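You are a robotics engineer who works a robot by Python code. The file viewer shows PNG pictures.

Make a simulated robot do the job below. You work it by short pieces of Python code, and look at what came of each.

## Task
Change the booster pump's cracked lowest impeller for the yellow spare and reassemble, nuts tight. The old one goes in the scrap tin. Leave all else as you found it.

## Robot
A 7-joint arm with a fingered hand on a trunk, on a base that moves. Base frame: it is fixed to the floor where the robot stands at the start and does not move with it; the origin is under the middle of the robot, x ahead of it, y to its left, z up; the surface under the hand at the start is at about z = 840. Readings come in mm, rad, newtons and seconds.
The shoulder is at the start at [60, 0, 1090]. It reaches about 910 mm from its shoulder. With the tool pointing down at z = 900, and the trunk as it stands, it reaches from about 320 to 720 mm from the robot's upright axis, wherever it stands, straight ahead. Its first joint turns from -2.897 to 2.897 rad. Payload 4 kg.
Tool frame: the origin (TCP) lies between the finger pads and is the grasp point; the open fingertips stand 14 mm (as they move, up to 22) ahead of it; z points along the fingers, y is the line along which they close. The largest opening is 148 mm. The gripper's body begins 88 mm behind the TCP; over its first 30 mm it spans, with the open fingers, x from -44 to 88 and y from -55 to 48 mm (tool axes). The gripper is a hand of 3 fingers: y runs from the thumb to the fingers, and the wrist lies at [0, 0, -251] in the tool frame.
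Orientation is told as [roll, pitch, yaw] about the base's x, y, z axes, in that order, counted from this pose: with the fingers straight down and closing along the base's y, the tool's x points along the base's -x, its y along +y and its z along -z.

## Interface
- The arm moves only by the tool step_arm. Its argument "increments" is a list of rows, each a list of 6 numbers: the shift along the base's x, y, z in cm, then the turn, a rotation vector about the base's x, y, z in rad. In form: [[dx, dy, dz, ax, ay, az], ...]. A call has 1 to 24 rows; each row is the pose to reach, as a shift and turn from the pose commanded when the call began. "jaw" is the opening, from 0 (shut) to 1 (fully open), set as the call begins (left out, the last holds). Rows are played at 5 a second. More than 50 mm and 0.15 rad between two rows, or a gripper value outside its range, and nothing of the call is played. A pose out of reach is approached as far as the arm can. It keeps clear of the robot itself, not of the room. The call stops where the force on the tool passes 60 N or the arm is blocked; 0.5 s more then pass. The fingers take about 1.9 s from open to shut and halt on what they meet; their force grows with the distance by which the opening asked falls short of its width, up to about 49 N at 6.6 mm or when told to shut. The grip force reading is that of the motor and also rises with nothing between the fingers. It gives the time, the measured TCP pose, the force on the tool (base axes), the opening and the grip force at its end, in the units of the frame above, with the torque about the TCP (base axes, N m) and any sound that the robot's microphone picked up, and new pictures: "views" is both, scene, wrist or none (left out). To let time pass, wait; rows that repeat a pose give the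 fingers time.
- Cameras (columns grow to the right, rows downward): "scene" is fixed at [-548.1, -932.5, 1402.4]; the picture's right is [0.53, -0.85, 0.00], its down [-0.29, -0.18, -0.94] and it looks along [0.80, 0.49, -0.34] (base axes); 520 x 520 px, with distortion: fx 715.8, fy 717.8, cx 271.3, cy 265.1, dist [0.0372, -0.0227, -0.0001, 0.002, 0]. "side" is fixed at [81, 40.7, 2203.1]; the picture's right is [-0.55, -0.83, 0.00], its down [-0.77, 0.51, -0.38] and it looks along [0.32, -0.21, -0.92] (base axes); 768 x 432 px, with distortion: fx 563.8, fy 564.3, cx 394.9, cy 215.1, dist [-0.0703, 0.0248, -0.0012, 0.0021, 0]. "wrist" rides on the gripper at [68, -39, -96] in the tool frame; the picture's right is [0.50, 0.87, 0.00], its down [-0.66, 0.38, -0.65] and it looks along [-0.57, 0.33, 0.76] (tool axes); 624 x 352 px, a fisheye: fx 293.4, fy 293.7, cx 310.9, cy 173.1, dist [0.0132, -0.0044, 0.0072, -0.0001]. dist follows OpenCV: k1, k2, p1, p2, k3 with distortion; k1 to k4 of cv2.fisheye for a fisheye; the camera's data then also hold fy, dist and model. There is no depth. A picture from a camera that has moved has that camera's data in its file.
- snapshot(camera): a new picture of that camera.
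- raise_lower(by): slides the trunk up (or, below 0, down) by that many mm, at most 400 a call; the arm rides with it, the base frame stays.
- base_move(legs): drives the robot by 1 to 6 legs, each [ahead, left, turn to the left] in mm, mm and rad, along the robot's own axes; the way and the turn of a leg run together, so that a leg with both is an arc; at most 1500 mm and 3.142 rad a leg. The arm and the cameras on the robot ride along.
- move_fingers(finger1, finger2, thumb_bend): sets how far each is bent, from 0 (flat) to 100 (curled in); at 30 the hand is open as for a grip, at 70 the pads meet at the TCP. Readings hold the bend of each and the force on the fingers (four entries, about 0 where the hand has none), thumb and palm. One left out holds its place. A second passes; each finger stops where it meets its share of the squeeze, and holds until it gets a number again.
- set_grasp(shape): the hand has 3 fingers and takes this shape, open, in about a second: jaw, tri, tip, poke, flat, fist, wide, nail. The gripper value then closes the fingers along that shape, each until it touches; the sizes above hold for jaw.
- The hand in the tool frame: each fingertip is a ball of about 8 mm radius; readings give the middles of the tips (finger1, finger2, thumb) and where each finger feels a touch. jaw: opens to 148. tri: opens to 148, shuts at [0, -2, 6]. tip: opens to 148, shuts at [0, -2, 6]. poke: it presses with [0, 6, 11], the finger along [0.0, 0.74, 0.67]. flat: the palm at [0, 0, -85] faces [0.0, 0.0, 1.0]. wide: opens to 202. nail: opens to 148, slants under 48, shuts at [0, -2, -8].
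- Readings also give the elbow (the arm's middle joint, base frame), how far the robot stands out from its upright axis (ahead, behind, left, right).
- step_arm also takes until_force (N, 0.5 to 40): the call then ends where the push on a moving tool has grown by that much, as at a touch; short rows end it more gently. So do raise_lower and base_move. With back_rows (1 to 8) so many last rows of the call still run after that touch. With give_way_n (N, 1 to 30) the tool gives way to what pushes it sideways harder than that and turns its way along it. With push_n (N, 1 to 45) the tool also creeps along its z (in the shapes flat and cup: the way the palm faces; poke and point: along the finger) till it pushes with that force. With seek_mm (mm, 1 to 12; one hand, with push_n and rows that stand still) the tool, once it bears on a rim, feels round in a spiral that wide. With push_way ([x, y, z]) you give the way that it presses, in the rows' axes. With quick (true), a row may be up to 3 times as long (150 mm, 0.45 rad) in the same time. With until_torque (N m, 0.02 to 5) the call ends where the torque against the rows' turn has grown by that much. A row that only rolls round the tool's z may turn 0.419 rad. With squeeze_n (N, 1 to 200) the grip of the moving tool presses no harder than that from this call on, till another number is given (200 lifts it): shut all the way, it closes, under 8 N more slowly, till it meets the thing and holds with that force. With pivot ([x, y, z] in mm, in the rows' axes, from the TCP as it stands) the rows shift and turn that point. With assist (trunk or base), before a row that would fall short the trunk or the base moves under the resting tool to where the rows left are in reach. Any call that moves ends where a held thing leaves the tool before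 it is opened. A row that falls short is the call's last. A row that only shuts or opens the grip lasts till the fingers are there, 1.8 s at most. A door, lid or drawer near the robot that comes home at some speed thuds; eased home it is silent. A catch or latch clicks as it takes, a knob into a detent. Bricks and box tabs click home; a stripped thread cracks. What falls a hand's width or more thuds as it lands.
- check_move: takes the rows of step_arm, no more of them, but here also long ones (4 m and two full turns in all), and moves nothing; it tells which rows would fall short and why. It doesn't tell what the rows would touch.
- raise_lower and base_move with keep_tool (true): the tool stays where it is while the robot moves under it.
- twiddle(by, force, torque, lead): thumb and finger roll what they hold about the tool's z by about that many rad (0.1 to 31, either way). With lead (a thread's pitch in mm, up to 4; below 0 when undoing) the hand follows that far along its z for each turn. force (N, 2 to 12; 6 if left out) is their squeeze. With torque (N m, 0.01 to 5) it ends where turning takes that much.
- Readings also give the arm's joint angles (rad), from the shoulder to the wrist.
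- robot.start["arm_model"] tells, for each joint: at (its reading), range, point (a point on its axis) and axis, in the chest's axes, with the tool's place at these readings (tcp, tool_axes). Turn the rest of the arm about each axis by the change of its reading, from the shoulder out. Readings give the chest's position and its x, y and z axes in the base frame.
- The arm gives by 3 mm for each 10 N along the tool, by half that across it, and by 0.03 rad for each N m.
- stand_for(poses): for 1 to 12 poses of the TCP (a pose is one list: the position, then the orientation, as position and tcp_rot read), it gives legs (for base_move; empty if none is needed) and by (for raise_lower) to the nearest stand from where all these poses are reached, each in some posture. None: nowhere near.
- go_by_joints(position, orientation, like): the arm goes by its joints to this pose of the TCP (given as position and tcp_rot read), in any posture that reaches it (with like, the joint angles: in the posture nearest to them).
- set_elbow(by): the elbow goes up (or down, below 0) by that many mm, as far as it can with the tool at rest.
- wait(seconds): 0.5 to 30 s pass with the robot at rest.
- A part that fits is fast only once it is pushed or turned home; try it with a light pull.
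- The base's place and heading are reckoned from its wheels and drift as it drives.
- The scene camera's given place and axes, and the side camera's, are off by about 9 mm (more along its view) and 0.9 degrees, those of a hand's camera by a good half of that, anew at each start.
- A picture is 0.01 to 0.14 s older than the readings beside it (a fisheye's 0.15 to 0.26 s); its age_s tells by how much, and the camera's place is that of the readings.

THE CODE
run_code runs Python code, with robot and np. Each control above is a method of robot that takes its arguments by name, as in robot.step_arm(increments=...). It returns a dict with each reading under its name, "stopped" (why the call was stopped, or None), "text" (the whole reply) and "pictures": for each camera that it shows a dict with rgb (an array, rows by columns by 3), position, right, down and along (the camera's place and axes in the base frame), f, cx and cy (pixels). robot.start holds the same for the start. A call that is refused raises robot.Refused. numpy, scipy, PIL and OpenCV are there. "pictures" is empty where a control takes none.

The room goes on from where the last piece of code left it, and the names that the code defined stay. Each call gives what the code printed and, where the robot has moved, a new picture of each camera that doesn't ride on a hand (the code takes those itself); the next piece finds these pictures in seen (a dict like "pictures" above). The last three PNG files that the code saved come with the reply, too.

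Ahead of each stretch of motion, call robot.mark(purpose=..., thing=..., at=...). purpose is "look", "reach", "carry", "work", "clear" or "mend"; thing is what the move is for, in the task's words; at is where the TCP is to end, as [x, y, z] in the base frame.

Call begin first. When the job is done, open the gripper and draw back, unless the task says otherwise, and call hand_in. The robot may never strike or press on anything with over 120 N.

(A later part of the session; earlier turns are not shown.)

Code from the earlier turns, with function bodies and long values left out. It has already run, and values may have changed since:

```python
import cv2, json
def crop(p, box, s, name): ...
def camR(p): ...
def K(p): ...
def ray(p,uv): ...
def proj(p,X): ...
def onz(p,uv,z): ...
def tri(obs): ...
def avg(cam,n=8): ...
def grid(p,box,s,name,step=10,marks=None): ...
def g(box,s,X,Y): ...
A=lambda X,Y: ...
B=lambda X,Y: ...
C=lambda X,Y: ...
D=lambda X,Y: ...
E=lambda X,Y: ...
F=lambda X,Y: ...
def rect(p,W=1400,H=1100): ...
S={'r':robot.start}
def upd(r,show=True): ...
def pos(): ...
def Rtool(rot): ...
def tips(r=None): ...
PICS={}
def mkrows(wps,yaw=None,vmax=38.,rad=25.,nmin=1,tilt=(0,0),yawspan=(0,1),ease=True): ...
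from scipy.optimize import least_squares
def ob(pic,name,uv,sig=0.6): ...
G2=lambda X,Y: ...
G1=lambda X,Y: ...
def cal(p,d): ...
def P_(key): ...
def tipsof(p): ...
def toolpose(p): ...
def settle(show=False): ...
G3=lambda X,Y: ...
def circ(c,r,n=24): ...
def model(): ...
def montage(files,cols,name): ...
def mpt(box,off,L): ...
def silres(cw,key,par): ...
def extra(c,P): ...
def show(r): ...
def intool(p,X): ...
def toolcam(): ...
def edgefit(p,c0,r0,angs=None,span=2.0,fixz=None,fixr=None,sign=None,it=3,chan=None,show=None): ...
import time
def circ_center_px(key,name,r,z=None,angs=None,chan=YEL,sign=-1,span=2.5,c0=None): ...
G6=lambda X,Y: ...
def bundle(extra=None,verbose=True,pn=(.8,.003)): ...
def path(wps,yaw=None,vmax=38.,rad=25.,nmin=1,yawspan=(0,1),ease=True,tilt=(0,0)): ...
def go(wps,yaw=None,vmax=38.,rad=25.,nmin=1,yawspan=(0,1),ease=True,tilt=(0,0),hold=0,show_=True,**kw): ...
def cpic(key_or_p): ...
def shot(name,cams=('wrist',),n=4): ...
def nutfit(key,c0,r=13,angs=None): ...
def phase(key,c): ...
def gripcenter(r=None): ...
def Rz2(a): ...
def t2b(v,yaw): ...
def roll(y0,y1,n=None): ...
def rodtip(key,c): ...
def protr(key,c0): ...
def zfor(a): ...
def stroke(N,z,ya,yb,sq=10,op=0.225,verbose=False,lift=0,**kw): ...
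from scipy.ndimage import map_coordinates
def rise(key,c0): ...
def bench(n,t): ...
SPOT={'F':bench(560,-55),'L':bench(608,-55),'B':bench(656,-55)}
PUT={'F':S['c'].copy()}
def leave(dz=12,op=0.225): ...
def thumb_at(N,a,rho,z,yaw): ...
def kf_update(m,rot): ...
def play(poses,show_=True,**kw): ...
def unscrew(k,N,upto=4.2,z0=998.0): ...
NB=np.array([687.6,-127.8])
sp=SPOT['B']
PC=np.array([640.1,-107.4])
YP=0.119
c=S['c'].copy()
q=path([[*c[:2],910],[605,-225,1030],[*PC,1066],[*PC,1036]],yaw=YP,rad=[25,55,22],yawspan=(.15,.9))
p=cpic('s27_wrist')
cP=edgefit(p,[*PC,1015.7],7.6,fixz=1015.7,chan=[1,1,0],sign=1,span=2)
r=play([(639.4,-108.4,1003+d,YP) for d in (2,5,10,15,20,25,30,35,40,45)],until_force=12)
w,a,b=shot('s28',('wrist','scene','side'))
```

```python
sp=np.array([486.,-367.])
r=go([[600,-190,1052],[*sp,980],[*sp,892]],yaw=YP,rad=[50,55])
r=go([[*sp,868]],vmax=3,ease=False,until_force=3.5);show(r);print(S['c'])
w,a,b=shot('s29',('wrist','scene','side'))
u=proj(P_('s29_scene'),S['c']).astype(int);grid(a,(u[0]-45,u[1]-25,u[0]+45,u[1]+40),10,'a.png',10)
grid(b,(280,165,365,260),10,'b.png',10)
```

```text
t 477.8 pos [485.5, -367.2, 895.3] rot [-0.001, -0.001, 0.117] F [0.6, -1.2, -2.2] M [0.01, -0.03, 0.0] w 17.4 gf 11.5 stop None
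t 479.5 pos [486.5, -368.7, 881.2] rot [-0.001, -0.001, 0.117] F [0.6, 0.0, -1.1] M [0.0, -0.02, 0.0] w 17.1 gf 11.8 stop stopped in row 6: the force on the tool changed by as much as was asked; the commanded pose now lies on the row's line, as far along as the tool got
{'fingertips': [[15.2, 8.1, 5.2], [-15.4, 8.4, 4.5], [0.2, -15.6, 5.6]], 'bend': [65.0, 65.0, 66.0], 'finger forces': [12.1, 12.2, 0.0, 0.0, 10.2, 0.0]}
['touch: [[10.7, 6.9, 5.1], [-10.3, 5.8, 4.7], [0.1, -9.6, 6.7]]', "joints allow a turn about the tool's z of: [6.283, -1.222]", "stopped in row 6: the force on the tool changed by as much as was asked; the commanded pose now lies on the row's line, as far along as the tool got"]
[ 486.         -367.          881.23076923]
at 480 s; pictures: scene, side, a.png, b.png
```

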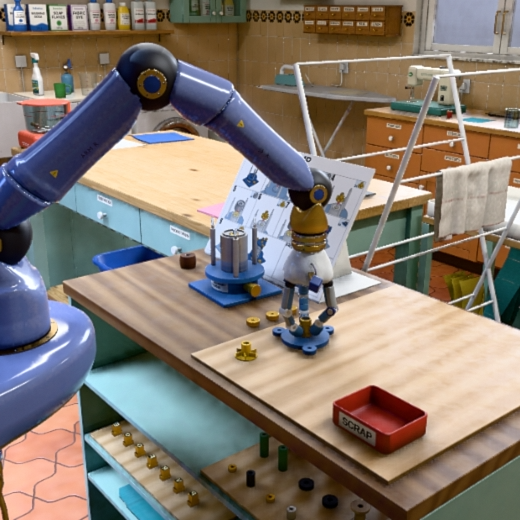

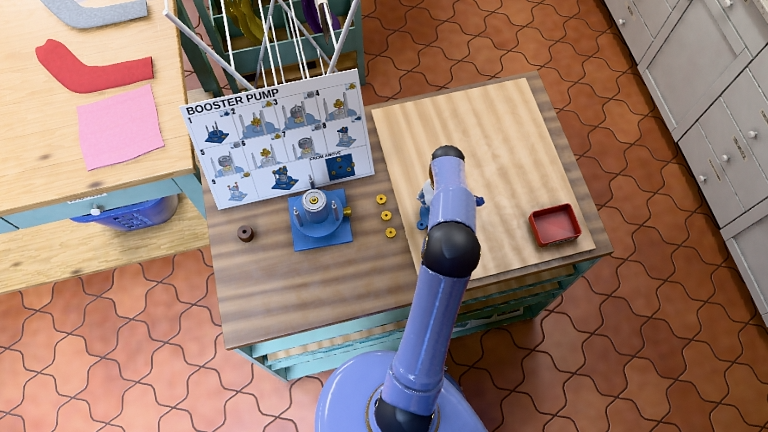

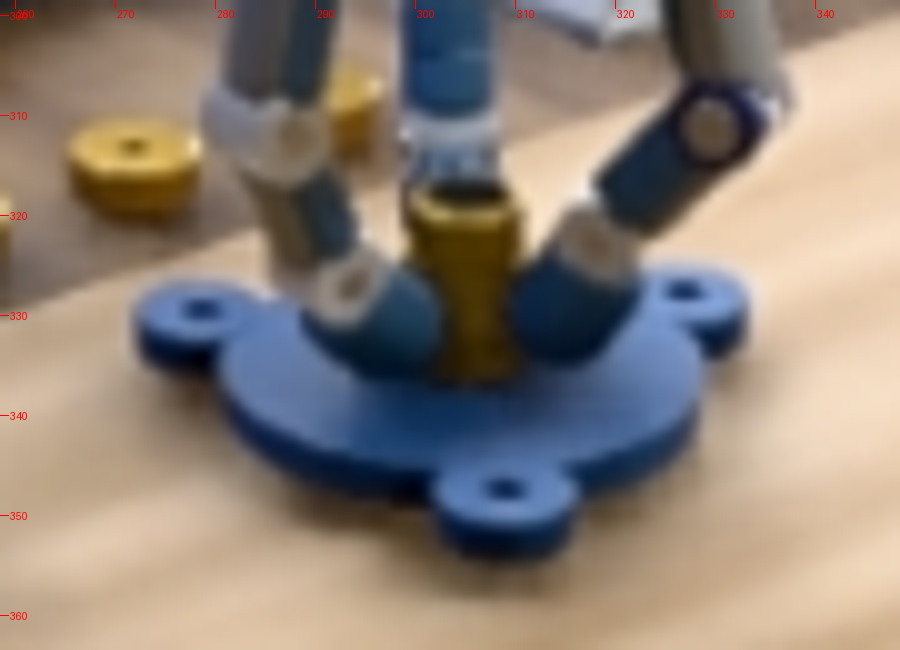

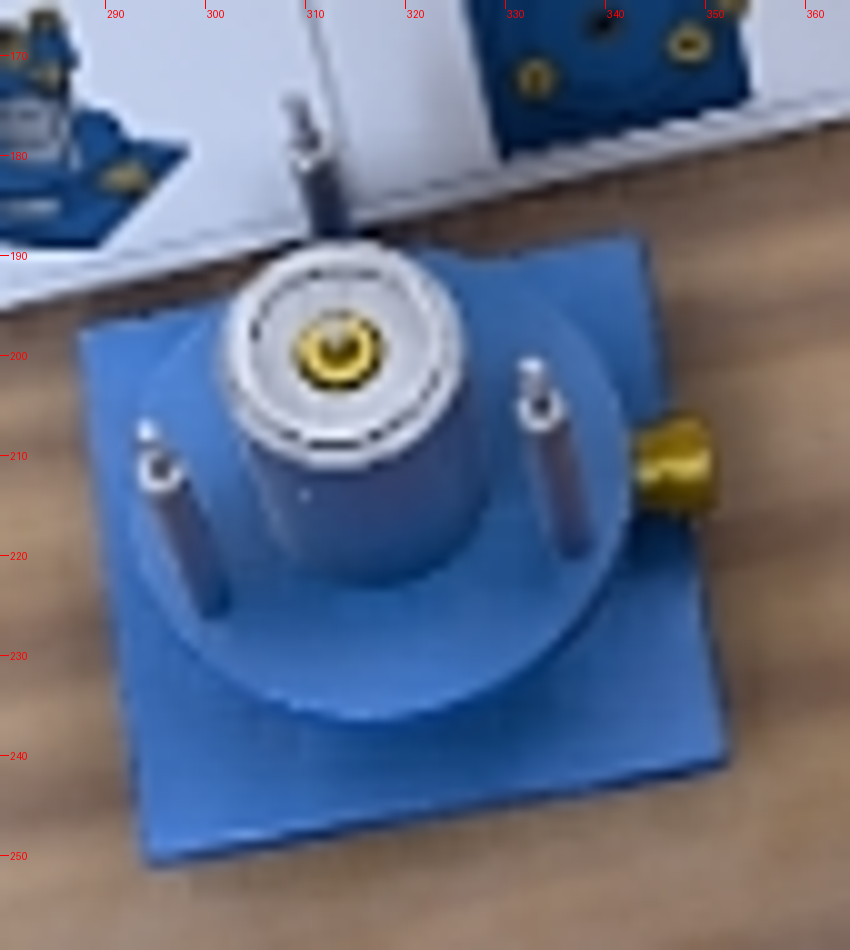

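```python
PUT['head']=S['c'].copy()
PC=np.array([640.0,-107.1])
robot.mark(purpose='reach',thing='top stage casing',at=[*PC,968])
c=S['c'].copy()
q=path([[*c[:2],945],[585,-200,1040],[*PC,1045],[*PC,1005]],yaw=YP,rad=[30,50,25])
r=play([(*c,YP)]+q,jaw=0.48)
w,a,b=shot('s30',('wrist','scene','side'))
print(w['tcp'],S['c'])
grid(w,(190,0,430,220),4.6,'a.png',10)
u=proj(P_('s30_scene'),PUT['head']).astype(int);grid(a,(u[0]-45,u[1]-25,u[0]+45,u[1]+40),10,'b.png',10)
```

```text
t 484.0 pos [637.9, -106.2, 1003.1] rot [-0.001, 0.0, 0.117] F [0.1, -0.3, 0.2] M [0.0, -0.02, 0.02] w 70.1 gf 0.0 stop None
[ 638.30126211 -106.57569941 1004.42088898] [ 639.92985045 -107.06993591 1004.04957269]
at 484 s; pictures: scene, side, a.png, b.png
```

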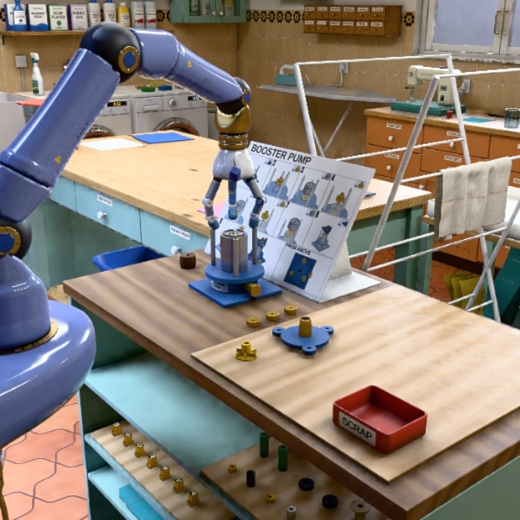

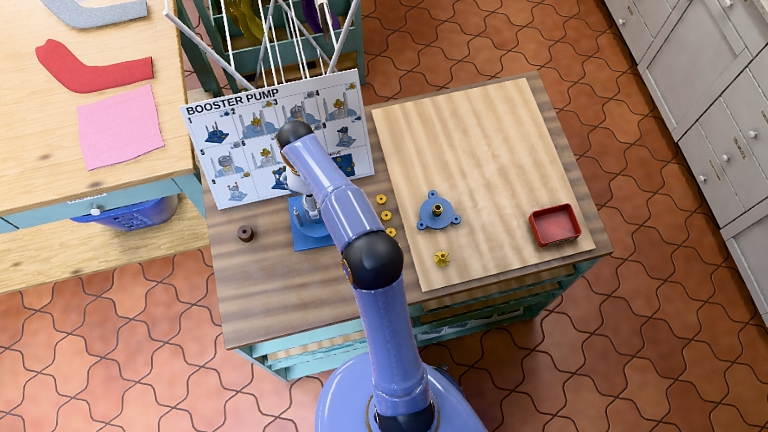

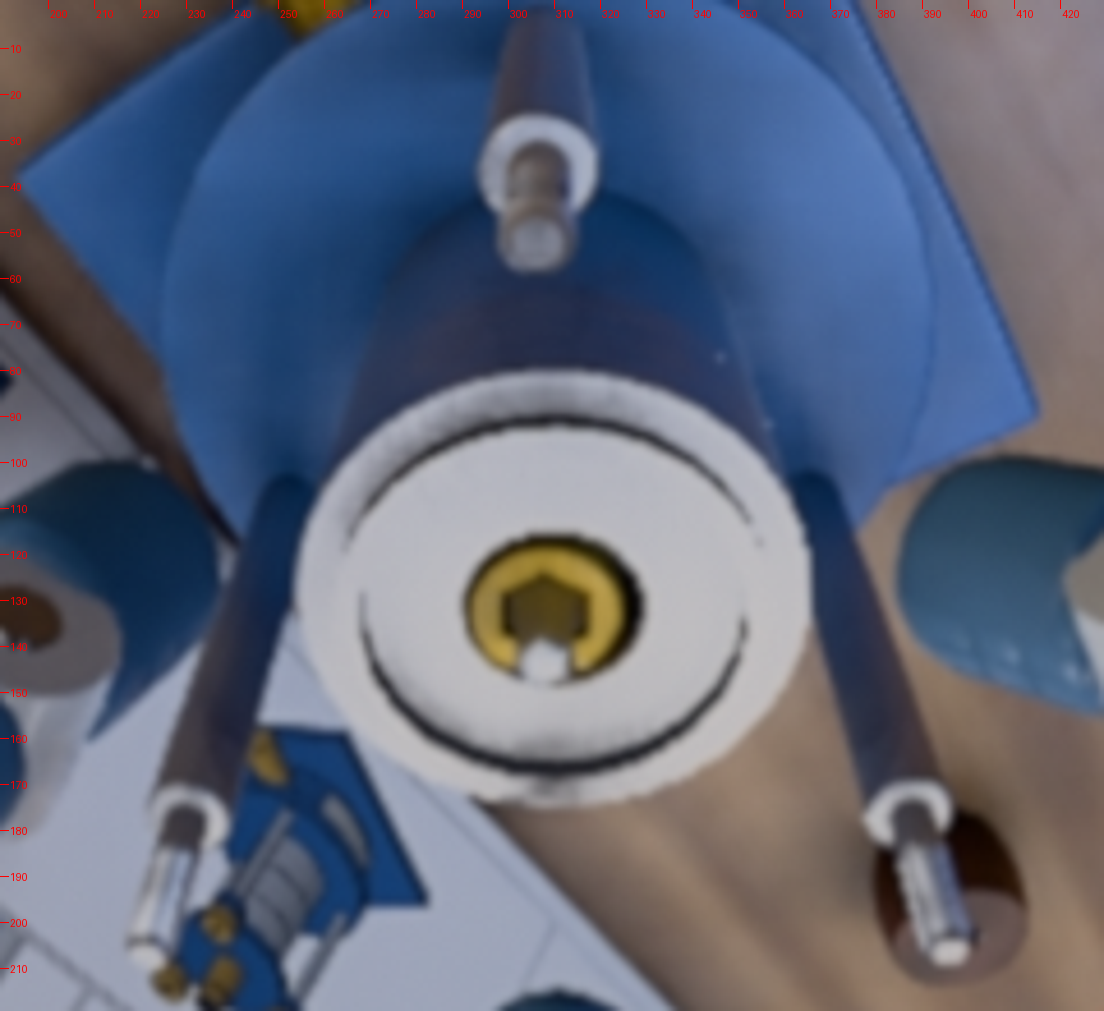

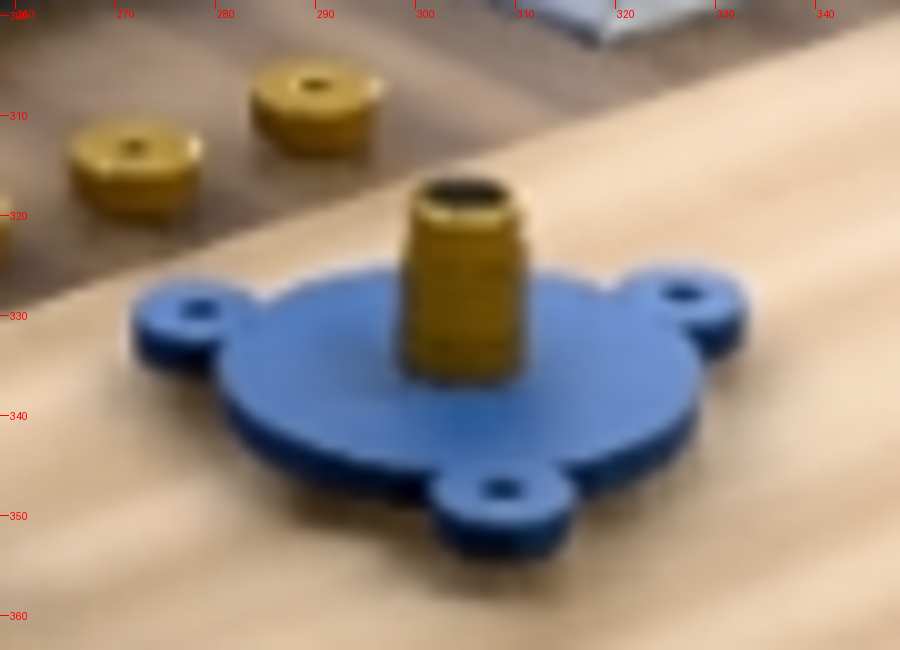

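```python
p=cpic('s30_wrist');G=lambda X,Y:g((190,0),4.6,X,Y)
for z in (997,998.2,999.5):
    T=onz(p,[G(537,241),G(951,951),G(148,956)],z);m=T.mean(0);print(z,np.round(T[:,:2],1).tolist(),np.round(m,1),np.round(np.linalg.norm(T-m,axis=1),2),np.round(np.degrees(np.arctan2(*(T-m)[:,[1,0]].T)),1))
for z in (972,974,976):
    T=onz(p,[G(538,166),G(909,815),G(189,820)],z);m=T.mean(0);print('sh',z,np.round(m,1),np.round(np.linalg.norm(T-m,axis=1),2))
for z in (970,972,974,976):
    c=edgefit(p,[*onz(p,G(552,588),z)[:2],z],28,angs=np.arange(140,300,5),fixz=z,chan=[1,1,1],sign=-1,span=2.5);print('rim',z,np.round(c[0],1),round(c[1],2),round(c[2],2))
for z in (978,981,984,987): print('shaft tip',z,np.round(onz(p,G(544,660),z),1))
grid(w,(283,108,335,156),20,'a.png',5)
```

```text
997 [[600.5, -138.6], [635.4, -55.0], [690.1, -127.1]] [ 642.  -106.9  997. ] [52.23 52.33 52.19] [-142.6   97.2  -22.8]
998.2 [[600.2, -138.8], [634.7, -56.2], [688.7, -127.5]] [ 641.2 -107.5  998.2] [51.6  51.71 51.57] [-142.6   97.2  -22.8]
999.5 [[599.9, -139.0], [633.9, -57.5], [687.2, -127.9]] [ 640.3 -108.1  999.5] [50.93 51.03 50.89] [-142.6   97.2  -22.8]
sh 972 [ 642.9 -106.3  972. ] [53.16 52.9  52.75]
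sh 974 [ 641.9 -107.1  974. ] [52.31 52.06 51.9 ]
sh 976 [ 640.8 -107.9  976. ] [51.46 51.22 51.06]
rim 970 [ 640.6 -106.8  970. ] 29.07 0.04
rim 972 [ 639.5 -107.6  972. ] 28.61 0.04
rim 974 [ 638.5 -108.4  974. ] 28.15 0.04
rim 976 [ 637.5 -109.2  976. ] 27.69 0.04
shaft tip 978 [ 642.  -107.2  978. ]
shaft tip 981 [ 640.3 -108.4  981. ]
shaft tip 984 [ 638.6 -109.6  984. ]
shaft tip 987 [ 636.9 -110.9  987. ]
at 484 s; pictures: a.png
```

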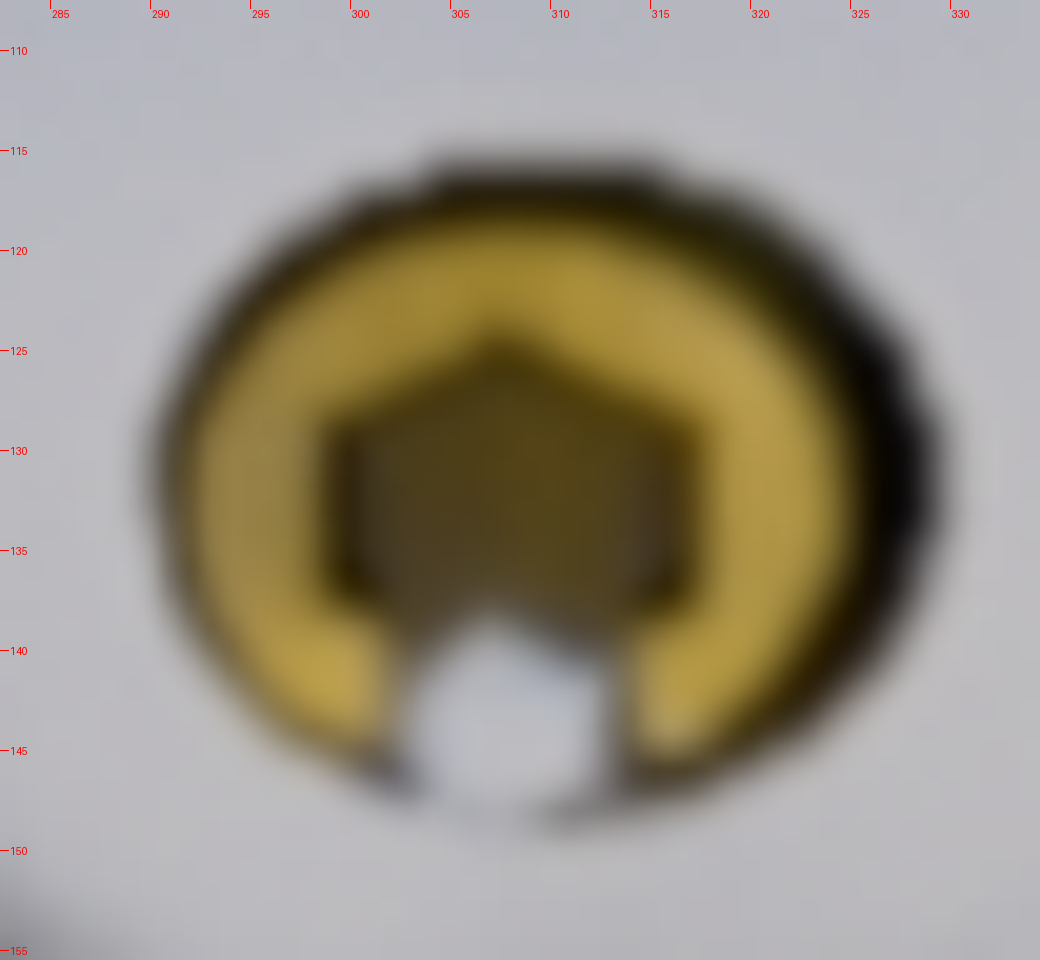

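```python
PC=np.array([640.2,-107.0])
r=go([[*PC,965]],yaw=YP,vmax=10,nmin=5)
r=play([(*PC,965,YP)]*4,jaw=0,squeeze_n=10);show(r);print(gripcenter(r))
w=shot('s31');GR={'C3':(S['c'].copy(),gripcenter(r))}
robot.mark(purpose='carry',thing='top stage casing',at=[*bench(478,-15),862])
r=play([(*PC,965+d,YP) for d in (2,5,10,15,20,25,30,35,40)],until_force=8);show(r)
w2,a=shot('s32',('wrist','scene'))
grid(w,(170,20,450,280),3.2,'t1.png',10);grid(w2,(170,20,450,280),3.2,'t2.png',10);montage(['t1.png','t2.png'],2,'a.png')
grid(a,(195,195,275,285),11,'b.png',10)
```

```text
t 485.7 pos [639.2, -107.9, 963.7] rot [-0.001, -0.001, 0.117] F [0.2, -0.9, 0.0] M [0.03, 0.04, 0.0] w 70.1 gf 0.1 stop None
t 487.5 pos [640.3, -107.5, 964.5] rot [-0.001, -0.001, 0.117] F [0.5, -0.6, 0.9] M [0.01, -0.02, 0.0] w 53.7 gf 10.2 stop None
{'fingertips': [[30.0, 17.7, 5.9], [-29.5, 17.4, 6.5], [-0.6, -34.1, 6.3]], 'bend': [56.0, 57.0, 55.0], 'finger forces': [9.3, 8.5, 0.0, 0.0, 9.0, 0.0]}
['mean force: [0.18, 0.16, -0.38]', 'touch: [[26.3, 14.3, 5.8], [-24.1, 14.7, 6.2], [-1.7, -29.9, 4.6]]', "joints allow a turn about the tool's z of: [5.411, -1.745]"]
(array([0.33705205, 0.28467581]), np.float64(34.397441726593456))
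t 489.7 pos [640.4, -106.1, 1005.3] rot [-0.001, -0.001, 0.117] F [-0.4, -0.4, -1.5] M [0.01, 0.01, 0.01] w 53.7 gf 10.0 stop None
{'fingertips': [[30.0, 17.7, 5.9], [-29.5, 17.4, 6.5], [-0.6, -34.1, 6.3]], 'bend': [56.0, 57.0, 55.0], 'finger forces': [9.3, 8.4, 0.1, 0.1, 8.9, 0.1]}
['touch: [[26.8, 13.8, 5.6], [-23.8, 15.5, 5.0], [-1.7, -28.6, 5.5]]', "joints allow a turn about the tool's z of: [5.411, -1.745]"]
at 490 s; pictures: scene, side, a.png, b.png
```

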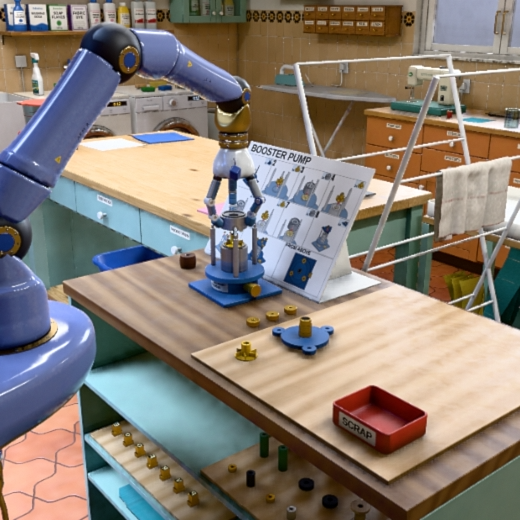

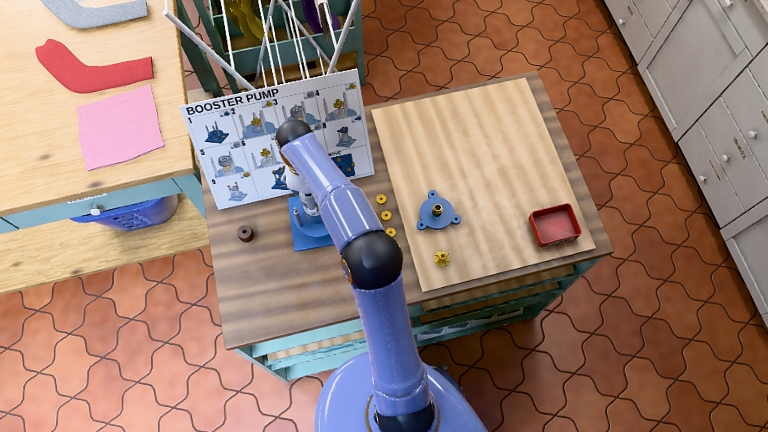

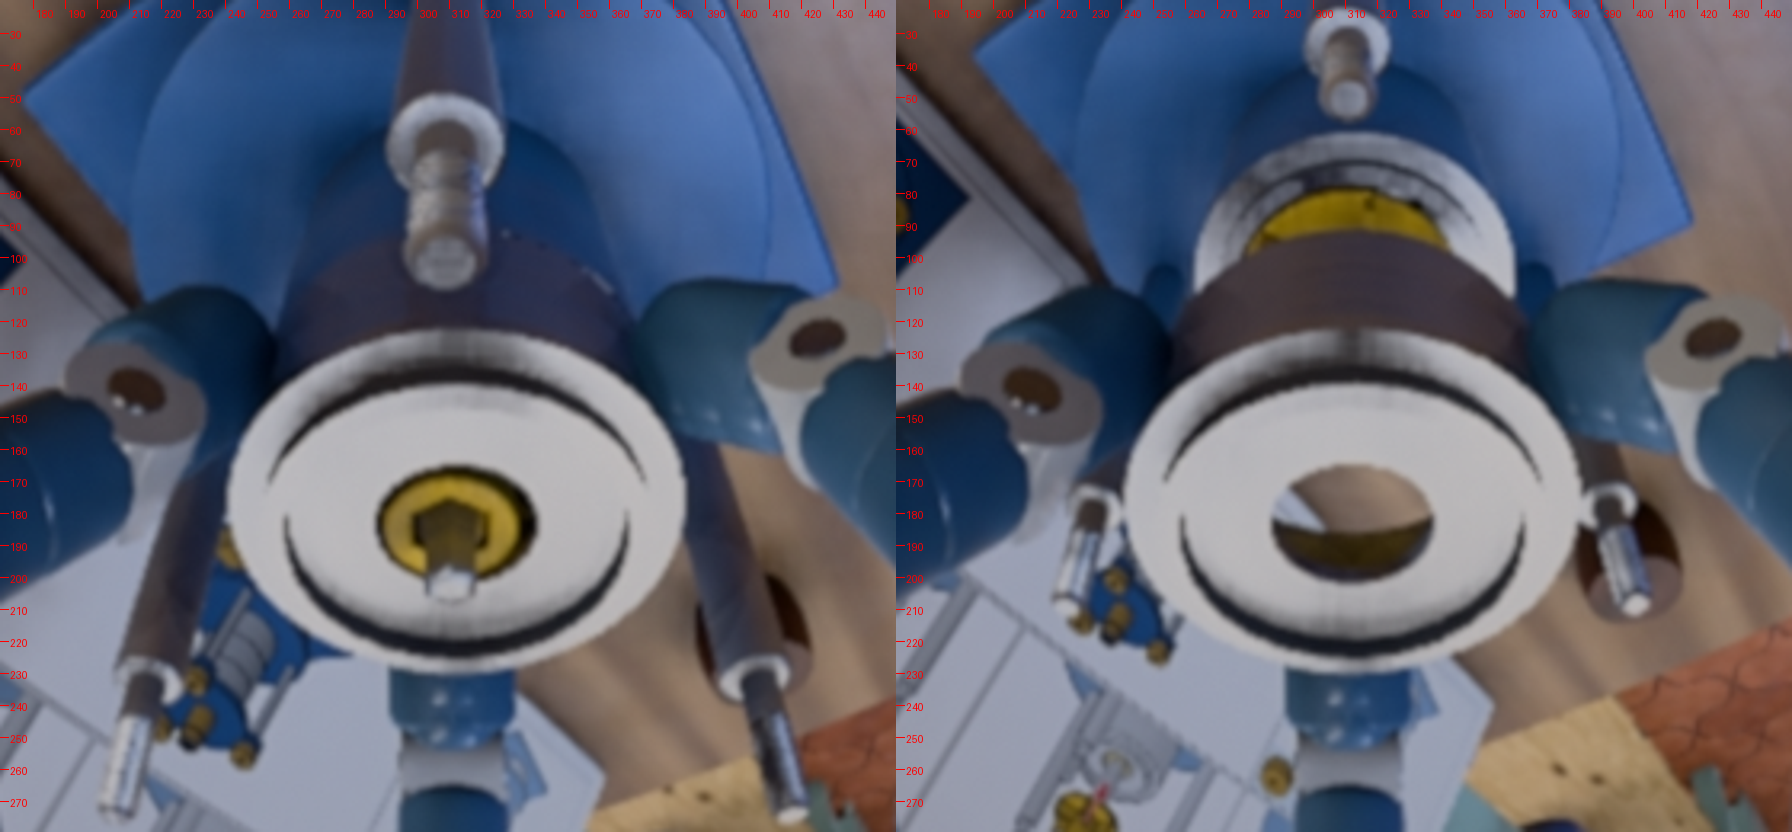

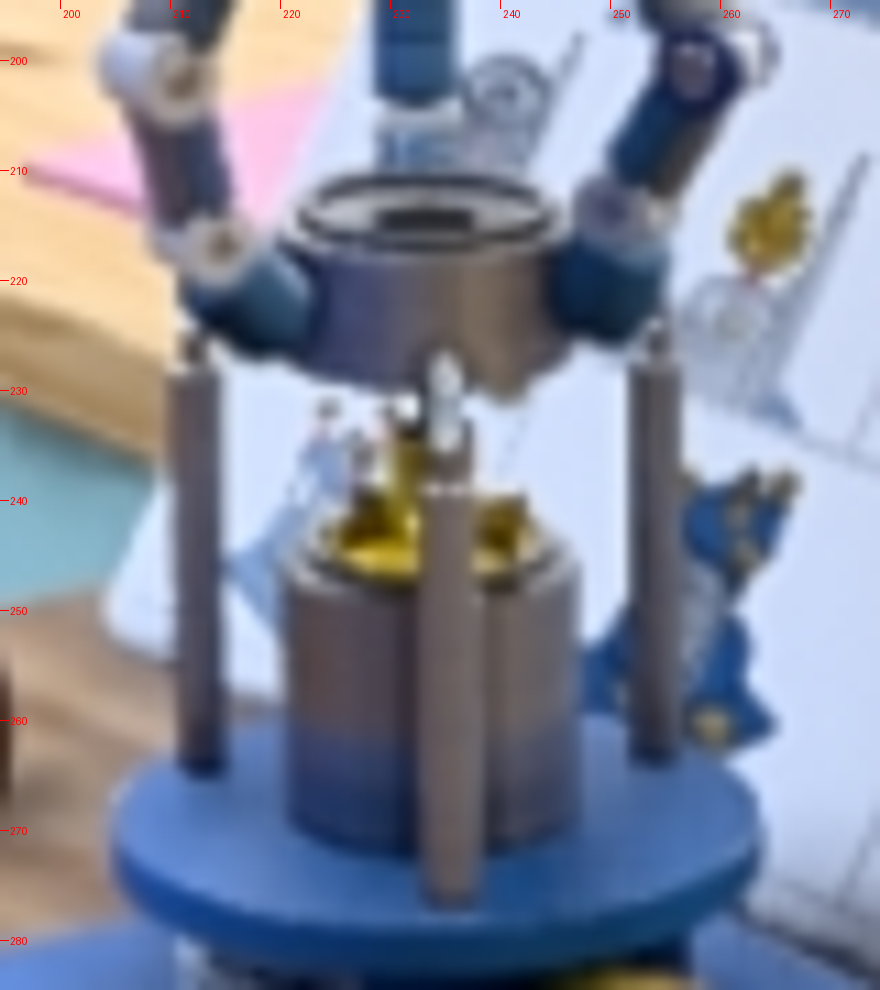

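```python
ROW={k:bench(478,t) for k,t in zip(('C3','I3','C2','I2','C1'),(-15,70,155,240,325))};print(ROW)
def carry_to(sp,ztop,zstop,yaw=None,frac=.45):
    c=S['c'].copy();sp=np.array(sp);d=sp-c[:2];L=np.linalg.norm(d)
    return go([[*c[:2],ztop],[*(c[:2]+d*min(1,max(frac,115/L))),ztop],[*sp,min(ztop,zstop+75)],[*sp,zstop]],yaw=YP if yaw is None else yaw,rad=[16,45,40])
sp=ROW['C3']
r=carry_to(sp,1042,870)
r=go([[*sp,852]],vmax=3,ease=False,until_force=3);show(r);print(S['c']);PUT['C3']=S['c'].copy()
w,a,b=shot('s33',('wrist','scene','side'))
u=proj(P_('s33_scene'),S['c']).astype(int);grid(a,(u[0]-45,u[1]-25,u[0]+45,u[1]+40),10,'a.png',10)
grid(a,(205,215,265,275),15,'b.png',10)
```

```text
{'C3': array([ 445.221, -175.216]), 'I3': array([473.866, -95.146]), 'C2': array([502.511, -15.076]), 'I2': array([531.156,  64.994]), 'C1': array([559.801, 145.064])}
t 492.4 pos [445.0, -175.6, 867.1] rot [0.0, -0.001, 0.117] F [-0.4, 0.1, -1.9] M [0.0, 0.0, 0.01] w 53.8 gf 9.8 stop None
t 493.9 pos [445.3, -176.9, 859.0] rot [-0.001, -0.001, 0.117] F [0.2, -1.3, -1.9] M [0.0, -0.05, 0.01] w 53.4 gf 9.3 stop stopped in row 5: the force on the tool changed by as much as was asked; the commanded pose now lies on the row's line, as far along as the tool got
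{'fingertips': [[30.0, 17.7, 5.9], [-28.8, 16.0, 5.7], [-0.6, -34.1, 6.3]], 'bend': [56.0, 56.0, 55.0], 'finger forces': [8.6, 8.5, 0.0, 0.1, 9.0, 0.0]}
['touch: [[25.8, 13.5, 6.1], [-23.6, 13.5, 6.6], [-0.9, -29.9, 5.6]]', "joints allow a turn about the tool's z of: [6.109, -1.92]", "stopped in row 5: the force on the tool changed by as much as was asked; the commanded pose now lies on the row's line, as far along as the tool got"]
[ 445.218111   -175.2210198   859.03501223]
at 494 s; pictures: scene, side, a.png, b.png
```

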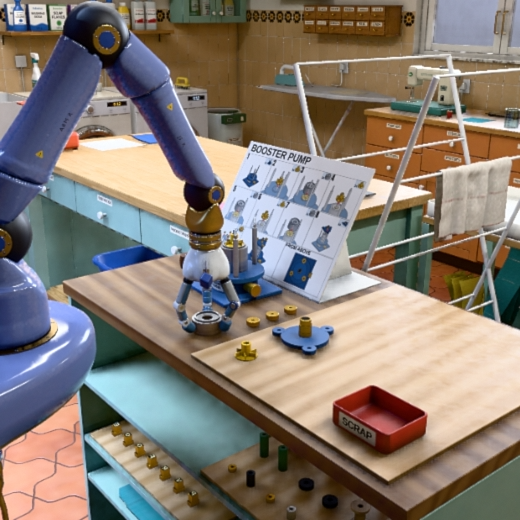

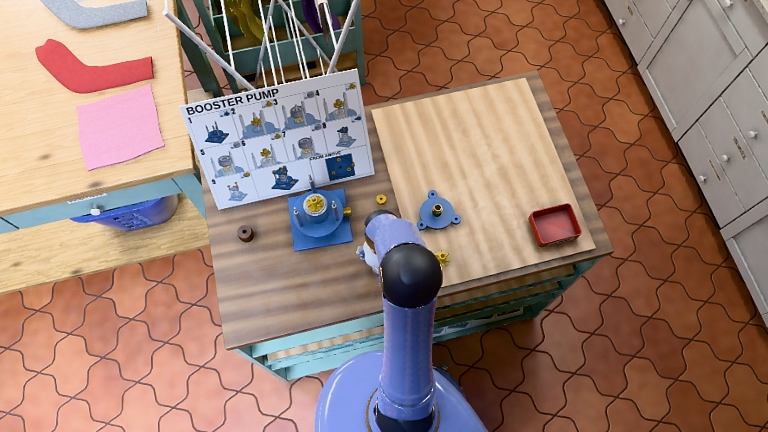

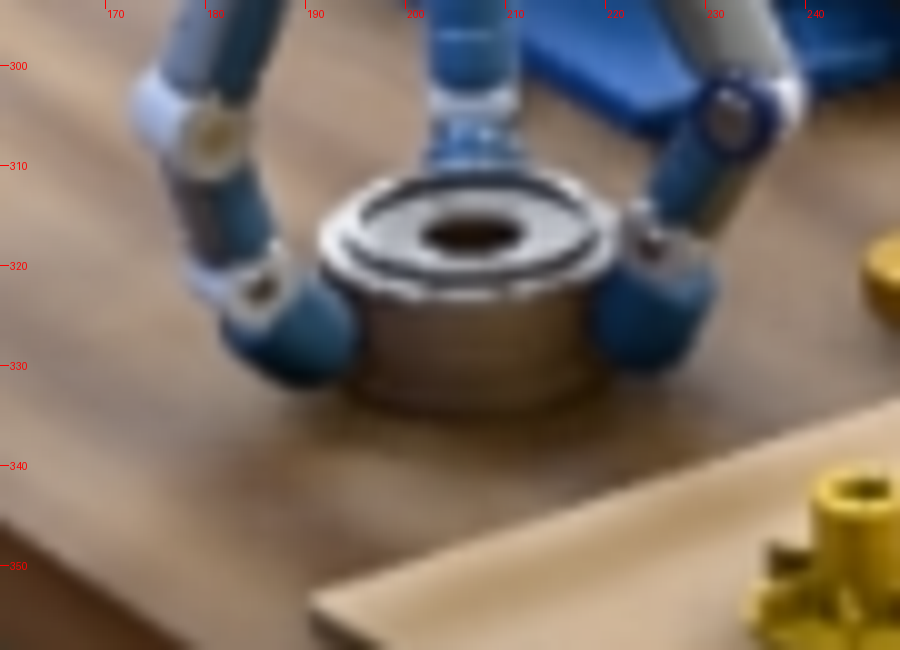

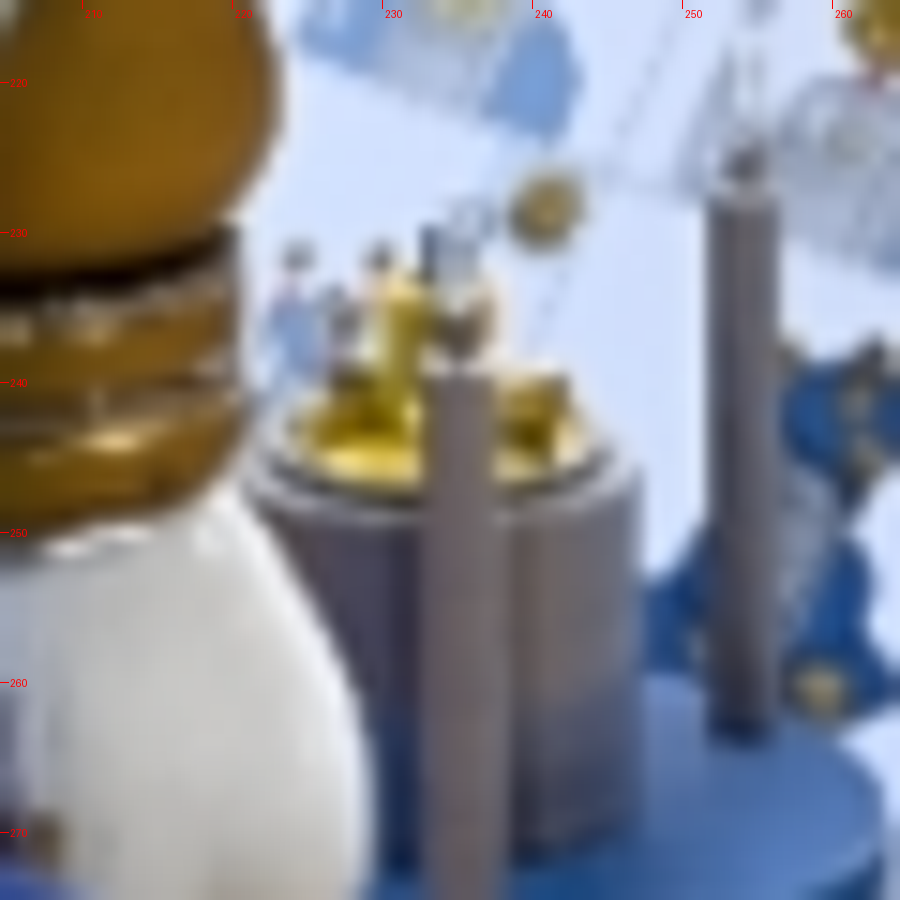

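```python
def back_to(tg,ztop,zstop,jaw,yaw=None,zlow=None):
    c=S['c'].copy();tg=np.array(tg);d=c[:2]-tg;L=np.linalg.norm(d)
    q=path([[*c[:2],c[2]+75 if zlow is None else zlow],[*(tg+d*min(1,115/L)),ztop],[*tg,ztop],[*tg,zstop]],yaw=YP if yaw is None else yaw,rad=[35,45,22],yawspan=(.15,.85))
    return play([(*c,S['crot'][2])]+q,jaw=jaw)
robot.mark(purpose='reach',thing='top impeller',at=[*PC,971])
r=back_to(PC,1035,1000,0.48)
w,a,b=shot('s34',('wrist','scene','side'))
print(w['tcp'],S['c'])
grid(w,(190,0,430,220),4.6,'a.png',10)
```

```text
t 497.5 pos [641.0, -105.5, 1000.8] rot [-0.001, 0.0, 0.117] F [-0.3, 0.1, -0.3] M [-0.01, -0.02, 0.03] w 70.4 gf 0.0 stop None
[ 641.68903846 -105.97460322 1002.06431719] [ 640.22656137 -106.95019744 1000.40017992]
at 498 s; pictures: scene, side, a.png
```

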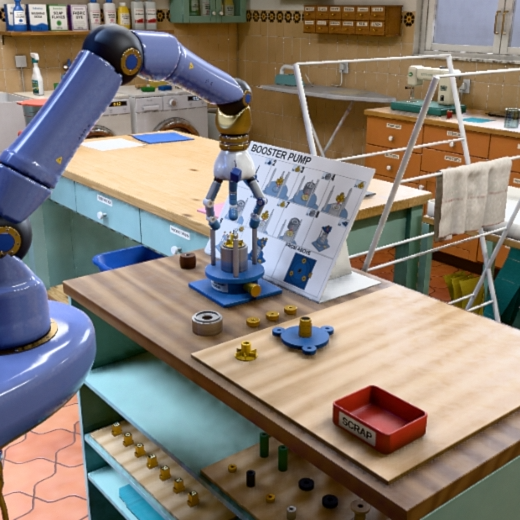

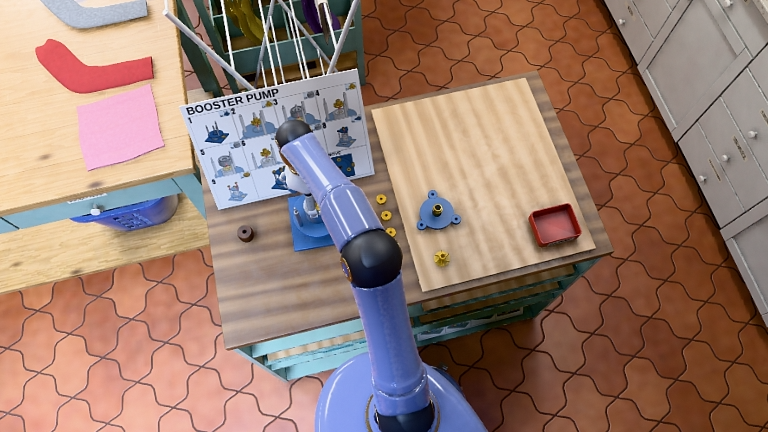

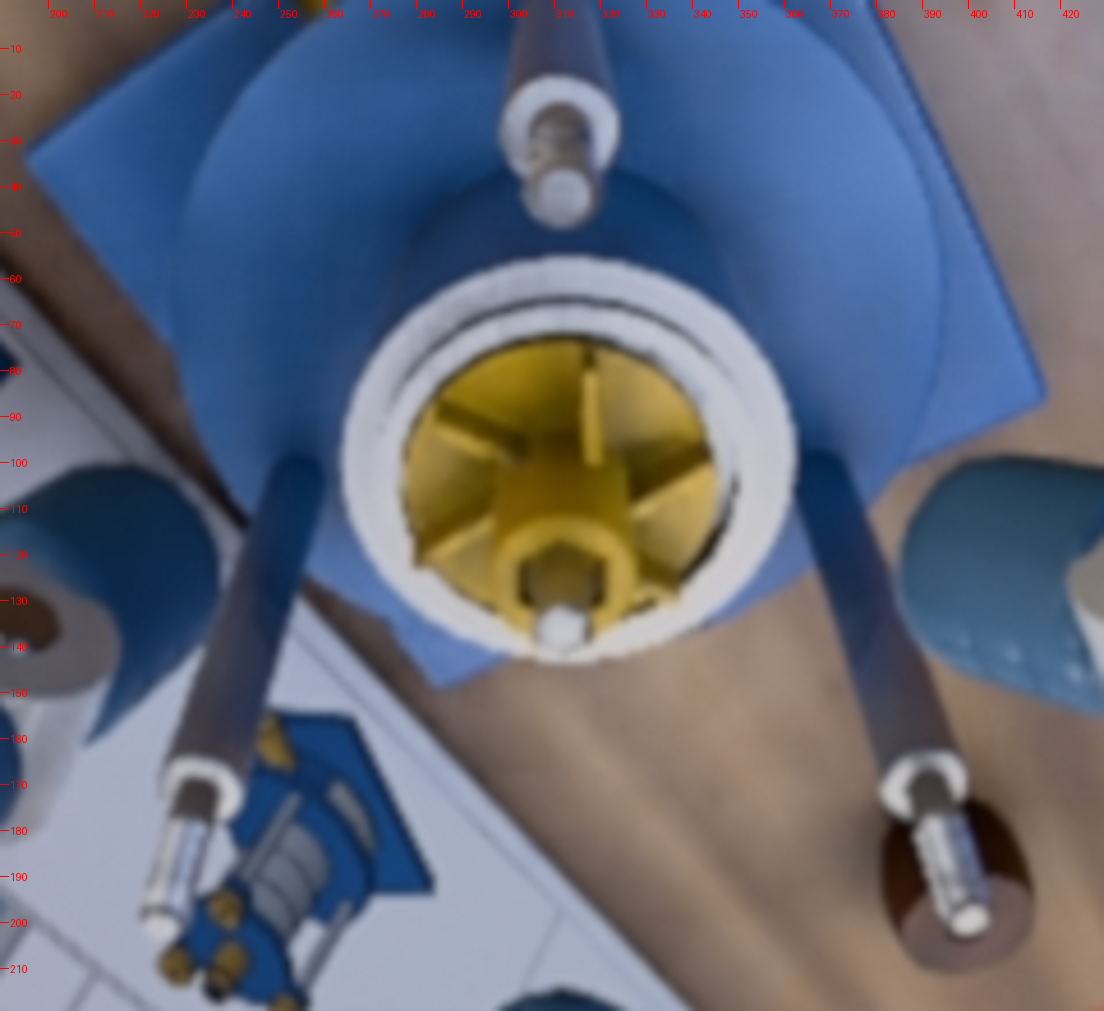

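```python
RA=np.radians([-142.7,97.3,-22.7]);RR=51.7;ZS=974.5;ZT=998.0
def rods(pc=None,dy=0): 
    pc=PC if pc is None else pc;return np.array(pc)+RR*np.c_[np.cos(RA+dy),np.sin(RA+dy)]
def campic(p,pos_,rot_):
    q=dict(p);q['c']=np.array(pos_,float);q['crot']=np.array(rot_,float);return cpic(q)
def locate(key,use=(0,1,2),dbg=None,init=None):
    """tool position and yaw in the pump's frame from the rods' shoulders"""
    P=PICS[key];x=np.r_[(P['c']+P['tcp'])/2 if init is None else init,P['crot'][2]];tilt=(P['crot'][:2]+P['rot'][:2])/2
    gray=cv2.GaussianBlur(P['rgb'].astype(np.float32).min(2),(0,0),.6)
    # coarse: ring brightness
    def ringscore(p,R):
        s=0
        for k in use:
            a0=np.arctan2(*(p['position'][:2]-R[k])[::-1]);a=a0+np.radians(np.arange(-110,111,10))
            for rr,wt in ((4.1,1),(6.0,-1)):
                uv=proj(p,np.c_[R[k][0]+rr*np.cos(a),R[k][1]+rr*np.sin(a),0*a+ZS]);s+=wt*map_coordinates(gray,[uv[:,1],uv[:,0]],order=1,mode='nearest').mean()
        return s
    R=rods();best=max((ringscore(campic(P,x[:3]+[dx,dy,dz],[*tilt,x[3]]),R),dx,dy,dz) for dx in np.arange(-4,4.1,1) for dy in np.arange(-4,4.1,1) for dz in (-2,0,2))
    x[:3]+=best[1:];x0=np.r_[(P['c']+P['tcp'])/2,(P['crot'][2]+P['rot'][2])/2]
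    for it in range(2):
        p=campic(P,x[:3],[*tilt,x[3]]);UU=[]
        for k in use:
            a0=np.degrees(np.arctan2(*(p['position'][:2]-R[k])[::-1]))
            UU.append(edgefit(p,[*R[k],ZS],RS,angs=a0+np.arange(-105,106,7),fixz=ZS,fixr=RS,chan=[1,1,.3],sign=-1,span=1.1,it=1)[3])
        def f(v):
            p=campic(P,v[:3],[*tilt,v[3]])
            return np.r_[np.concatenate([np.linalg.norm(onz(p,U,ZS)[:,:2]-R[k],axis=1)-RS for k,U in zip(use,UU)])/.25,(v[2]-x0[2])/1.2,(v[3]-x0[3])/.02]
        s=least_squares(f,x,loss='soft_l1',x_scale=[1,1,1,.02]);x=s.x
    P['loc']=x.copy();P['tilt']=tilt
    if dbg: grid(P,(190,0,430,260),4,dbg,10,marks=np.vstack(UU))
    return x,round(float(np.median(abs(s.fun))*.25),2)
def lpic(key): P=PICS[key];return campic(P,P['loc'][:3],[*P['tilt'],P['loc'][3]])
RS=5.0
for k in ('s30','s31','s32','s34'):
    x,e=locate(k+'_wrist',dbg='a.png' if k=='s34' else 'b.png' if k=='s31' else None);P=PICS[k+'_wrist'];print(k,np.round(x,3),e,'cmd',np.round(P['c'],1),'read',np.round(P['tcp'],1))
p=lpic('s34_wrist')
for z in (968,970,972): c=edgefit(p,[*PC,z],8.3,angs=np.arange(120,320,8),fixz=z,chan=[1,1,0],sign=-1,span=1.5);print('hub',z,np.round(c[0],1),round(c[1],2))
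for z in (943,945,947): c=edgefit(p,[*PC,z],28.8,angs=np.arange(120,320,5),fixz=z,chan=[1,1,1],sign=-1,span=2);print('rim',z,np.round(c[0],1),round(c[1],2))
for z in (977,979,981): print('tip',np.round(onz(p,G(563,628),z),1))
```

```text
s30 [ 6.386030e+02 -1.067870e+02  1.004288e+03  1.180000e-01] 0.18 cmd [ 639.9 -107.1 1004. ] read [ 638.3 -106.6 1004.4]
s31 [ 6.40141e+02 -1.06854e+02  9.63733e+02  1.20000e-01] 0.19 cmd [ 640.2 -107.   964.9] read [ 640.8 -107.   964.7]
s32 [ 6.410410e+02 -1.069560e+02  1.001132e+03  1.180000e-01] 0.18 cmd [ 640.2 -107.  1005.1] read [ 640.1 -106.7 1005.4]
s34 [ 6.42390e+02 -1.06333e+02  1.00588e+03  1.18000e-01] 0.21 cmd [ 640.2 -107.  1000.4] read [ 641.7 -106.  1002.1]
hub 968 [ 640.6 -106.4  968. ] 8.01
hub 970 [ 639.7 -107.2  970. ] 7.88
hub 972 [ 638.7 -107.9  972. ] 7.77
rim 943 [ 639.7 -106.   943. ] 29.3
rim 945 [ 638.9 -106.7  945. ] 28.91
rim 947 [ 638.1 -107.3  947. ] 28.54
tip [ 641.4 -106.1  977. ]
tip [ 640.3 -106.9  979. ]
tip [ 639.3 -107.7  981. ]
at 498 s; pictures: b.png, a.png
```

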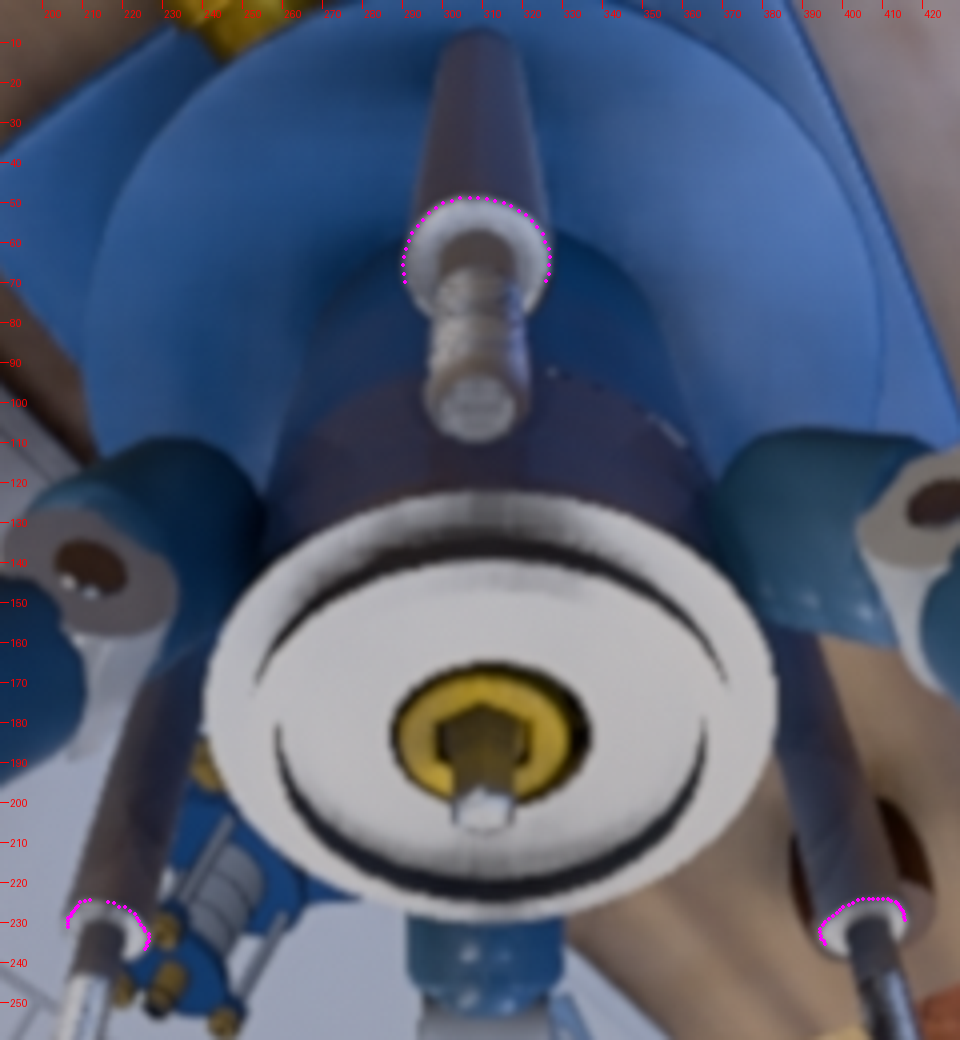

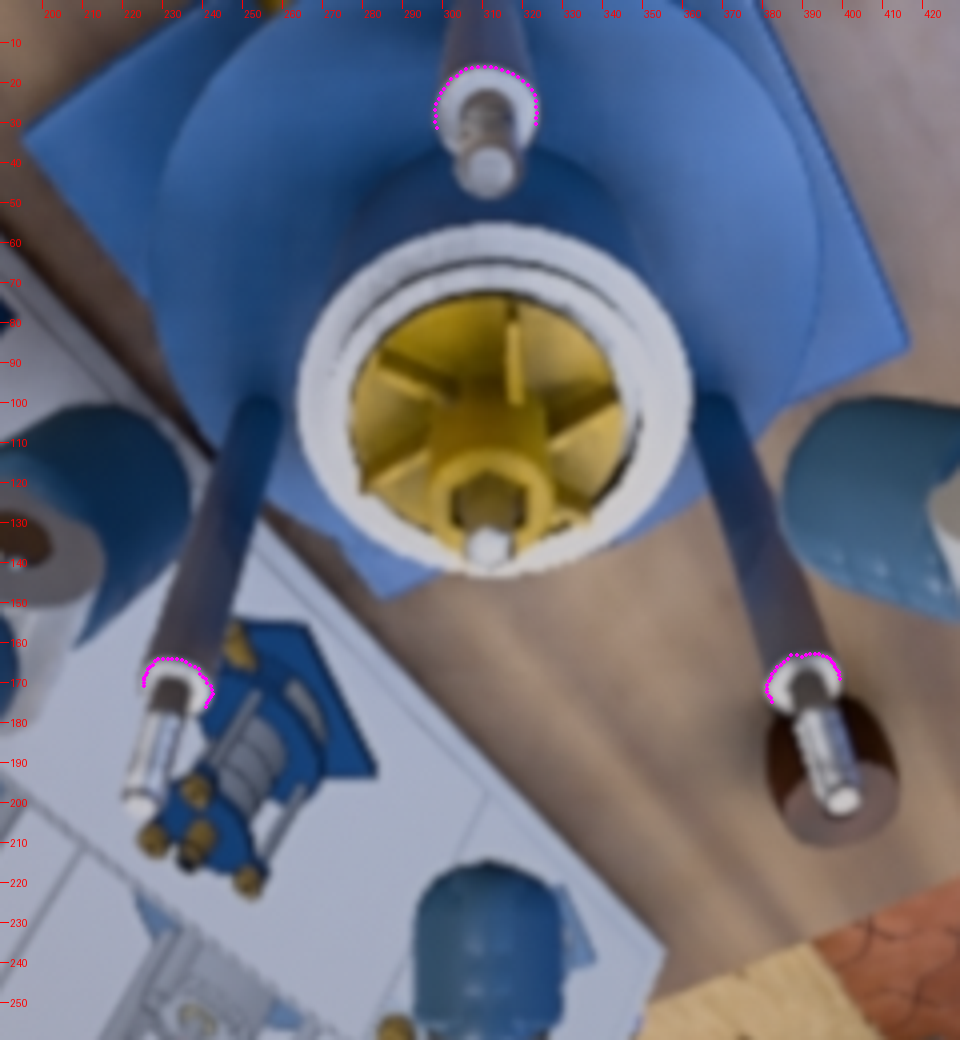

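```python
for i in range(3):
    w=shot('s35',n=2);x,e=locate('s35_wrist');print(np.round(x,3),e,'read',np.round(w['tcp'],1),w['age_s'])
    time.sleep(.5)
print(PICS['s34_wrist']['age_s'],np.abs(PICS['s34_wrist']['rgb'].astype(float)-w['rgb']).mean())
```

```text
[ 6.423830e+02 -1.063580e+02  1.005907e+03  1.180000e-01] 0.21 read [ 641.7 -106.  1002.1] 0.247
[ 6.423870e+02 -1.063530e+02  1.005918e+03  1.180000e-01] 0.22 read [ 641.7 -106.  1002.1] 0.247
[ 6.42383e+02 -1.06362e+02  1.00591e+03  1.18000e-01] 0.22 read [ 641.7 -106.  1002.1] 0.247
0.247 1.9508046207264957
at 498 s; pictures: none, as the robot has not moved
```

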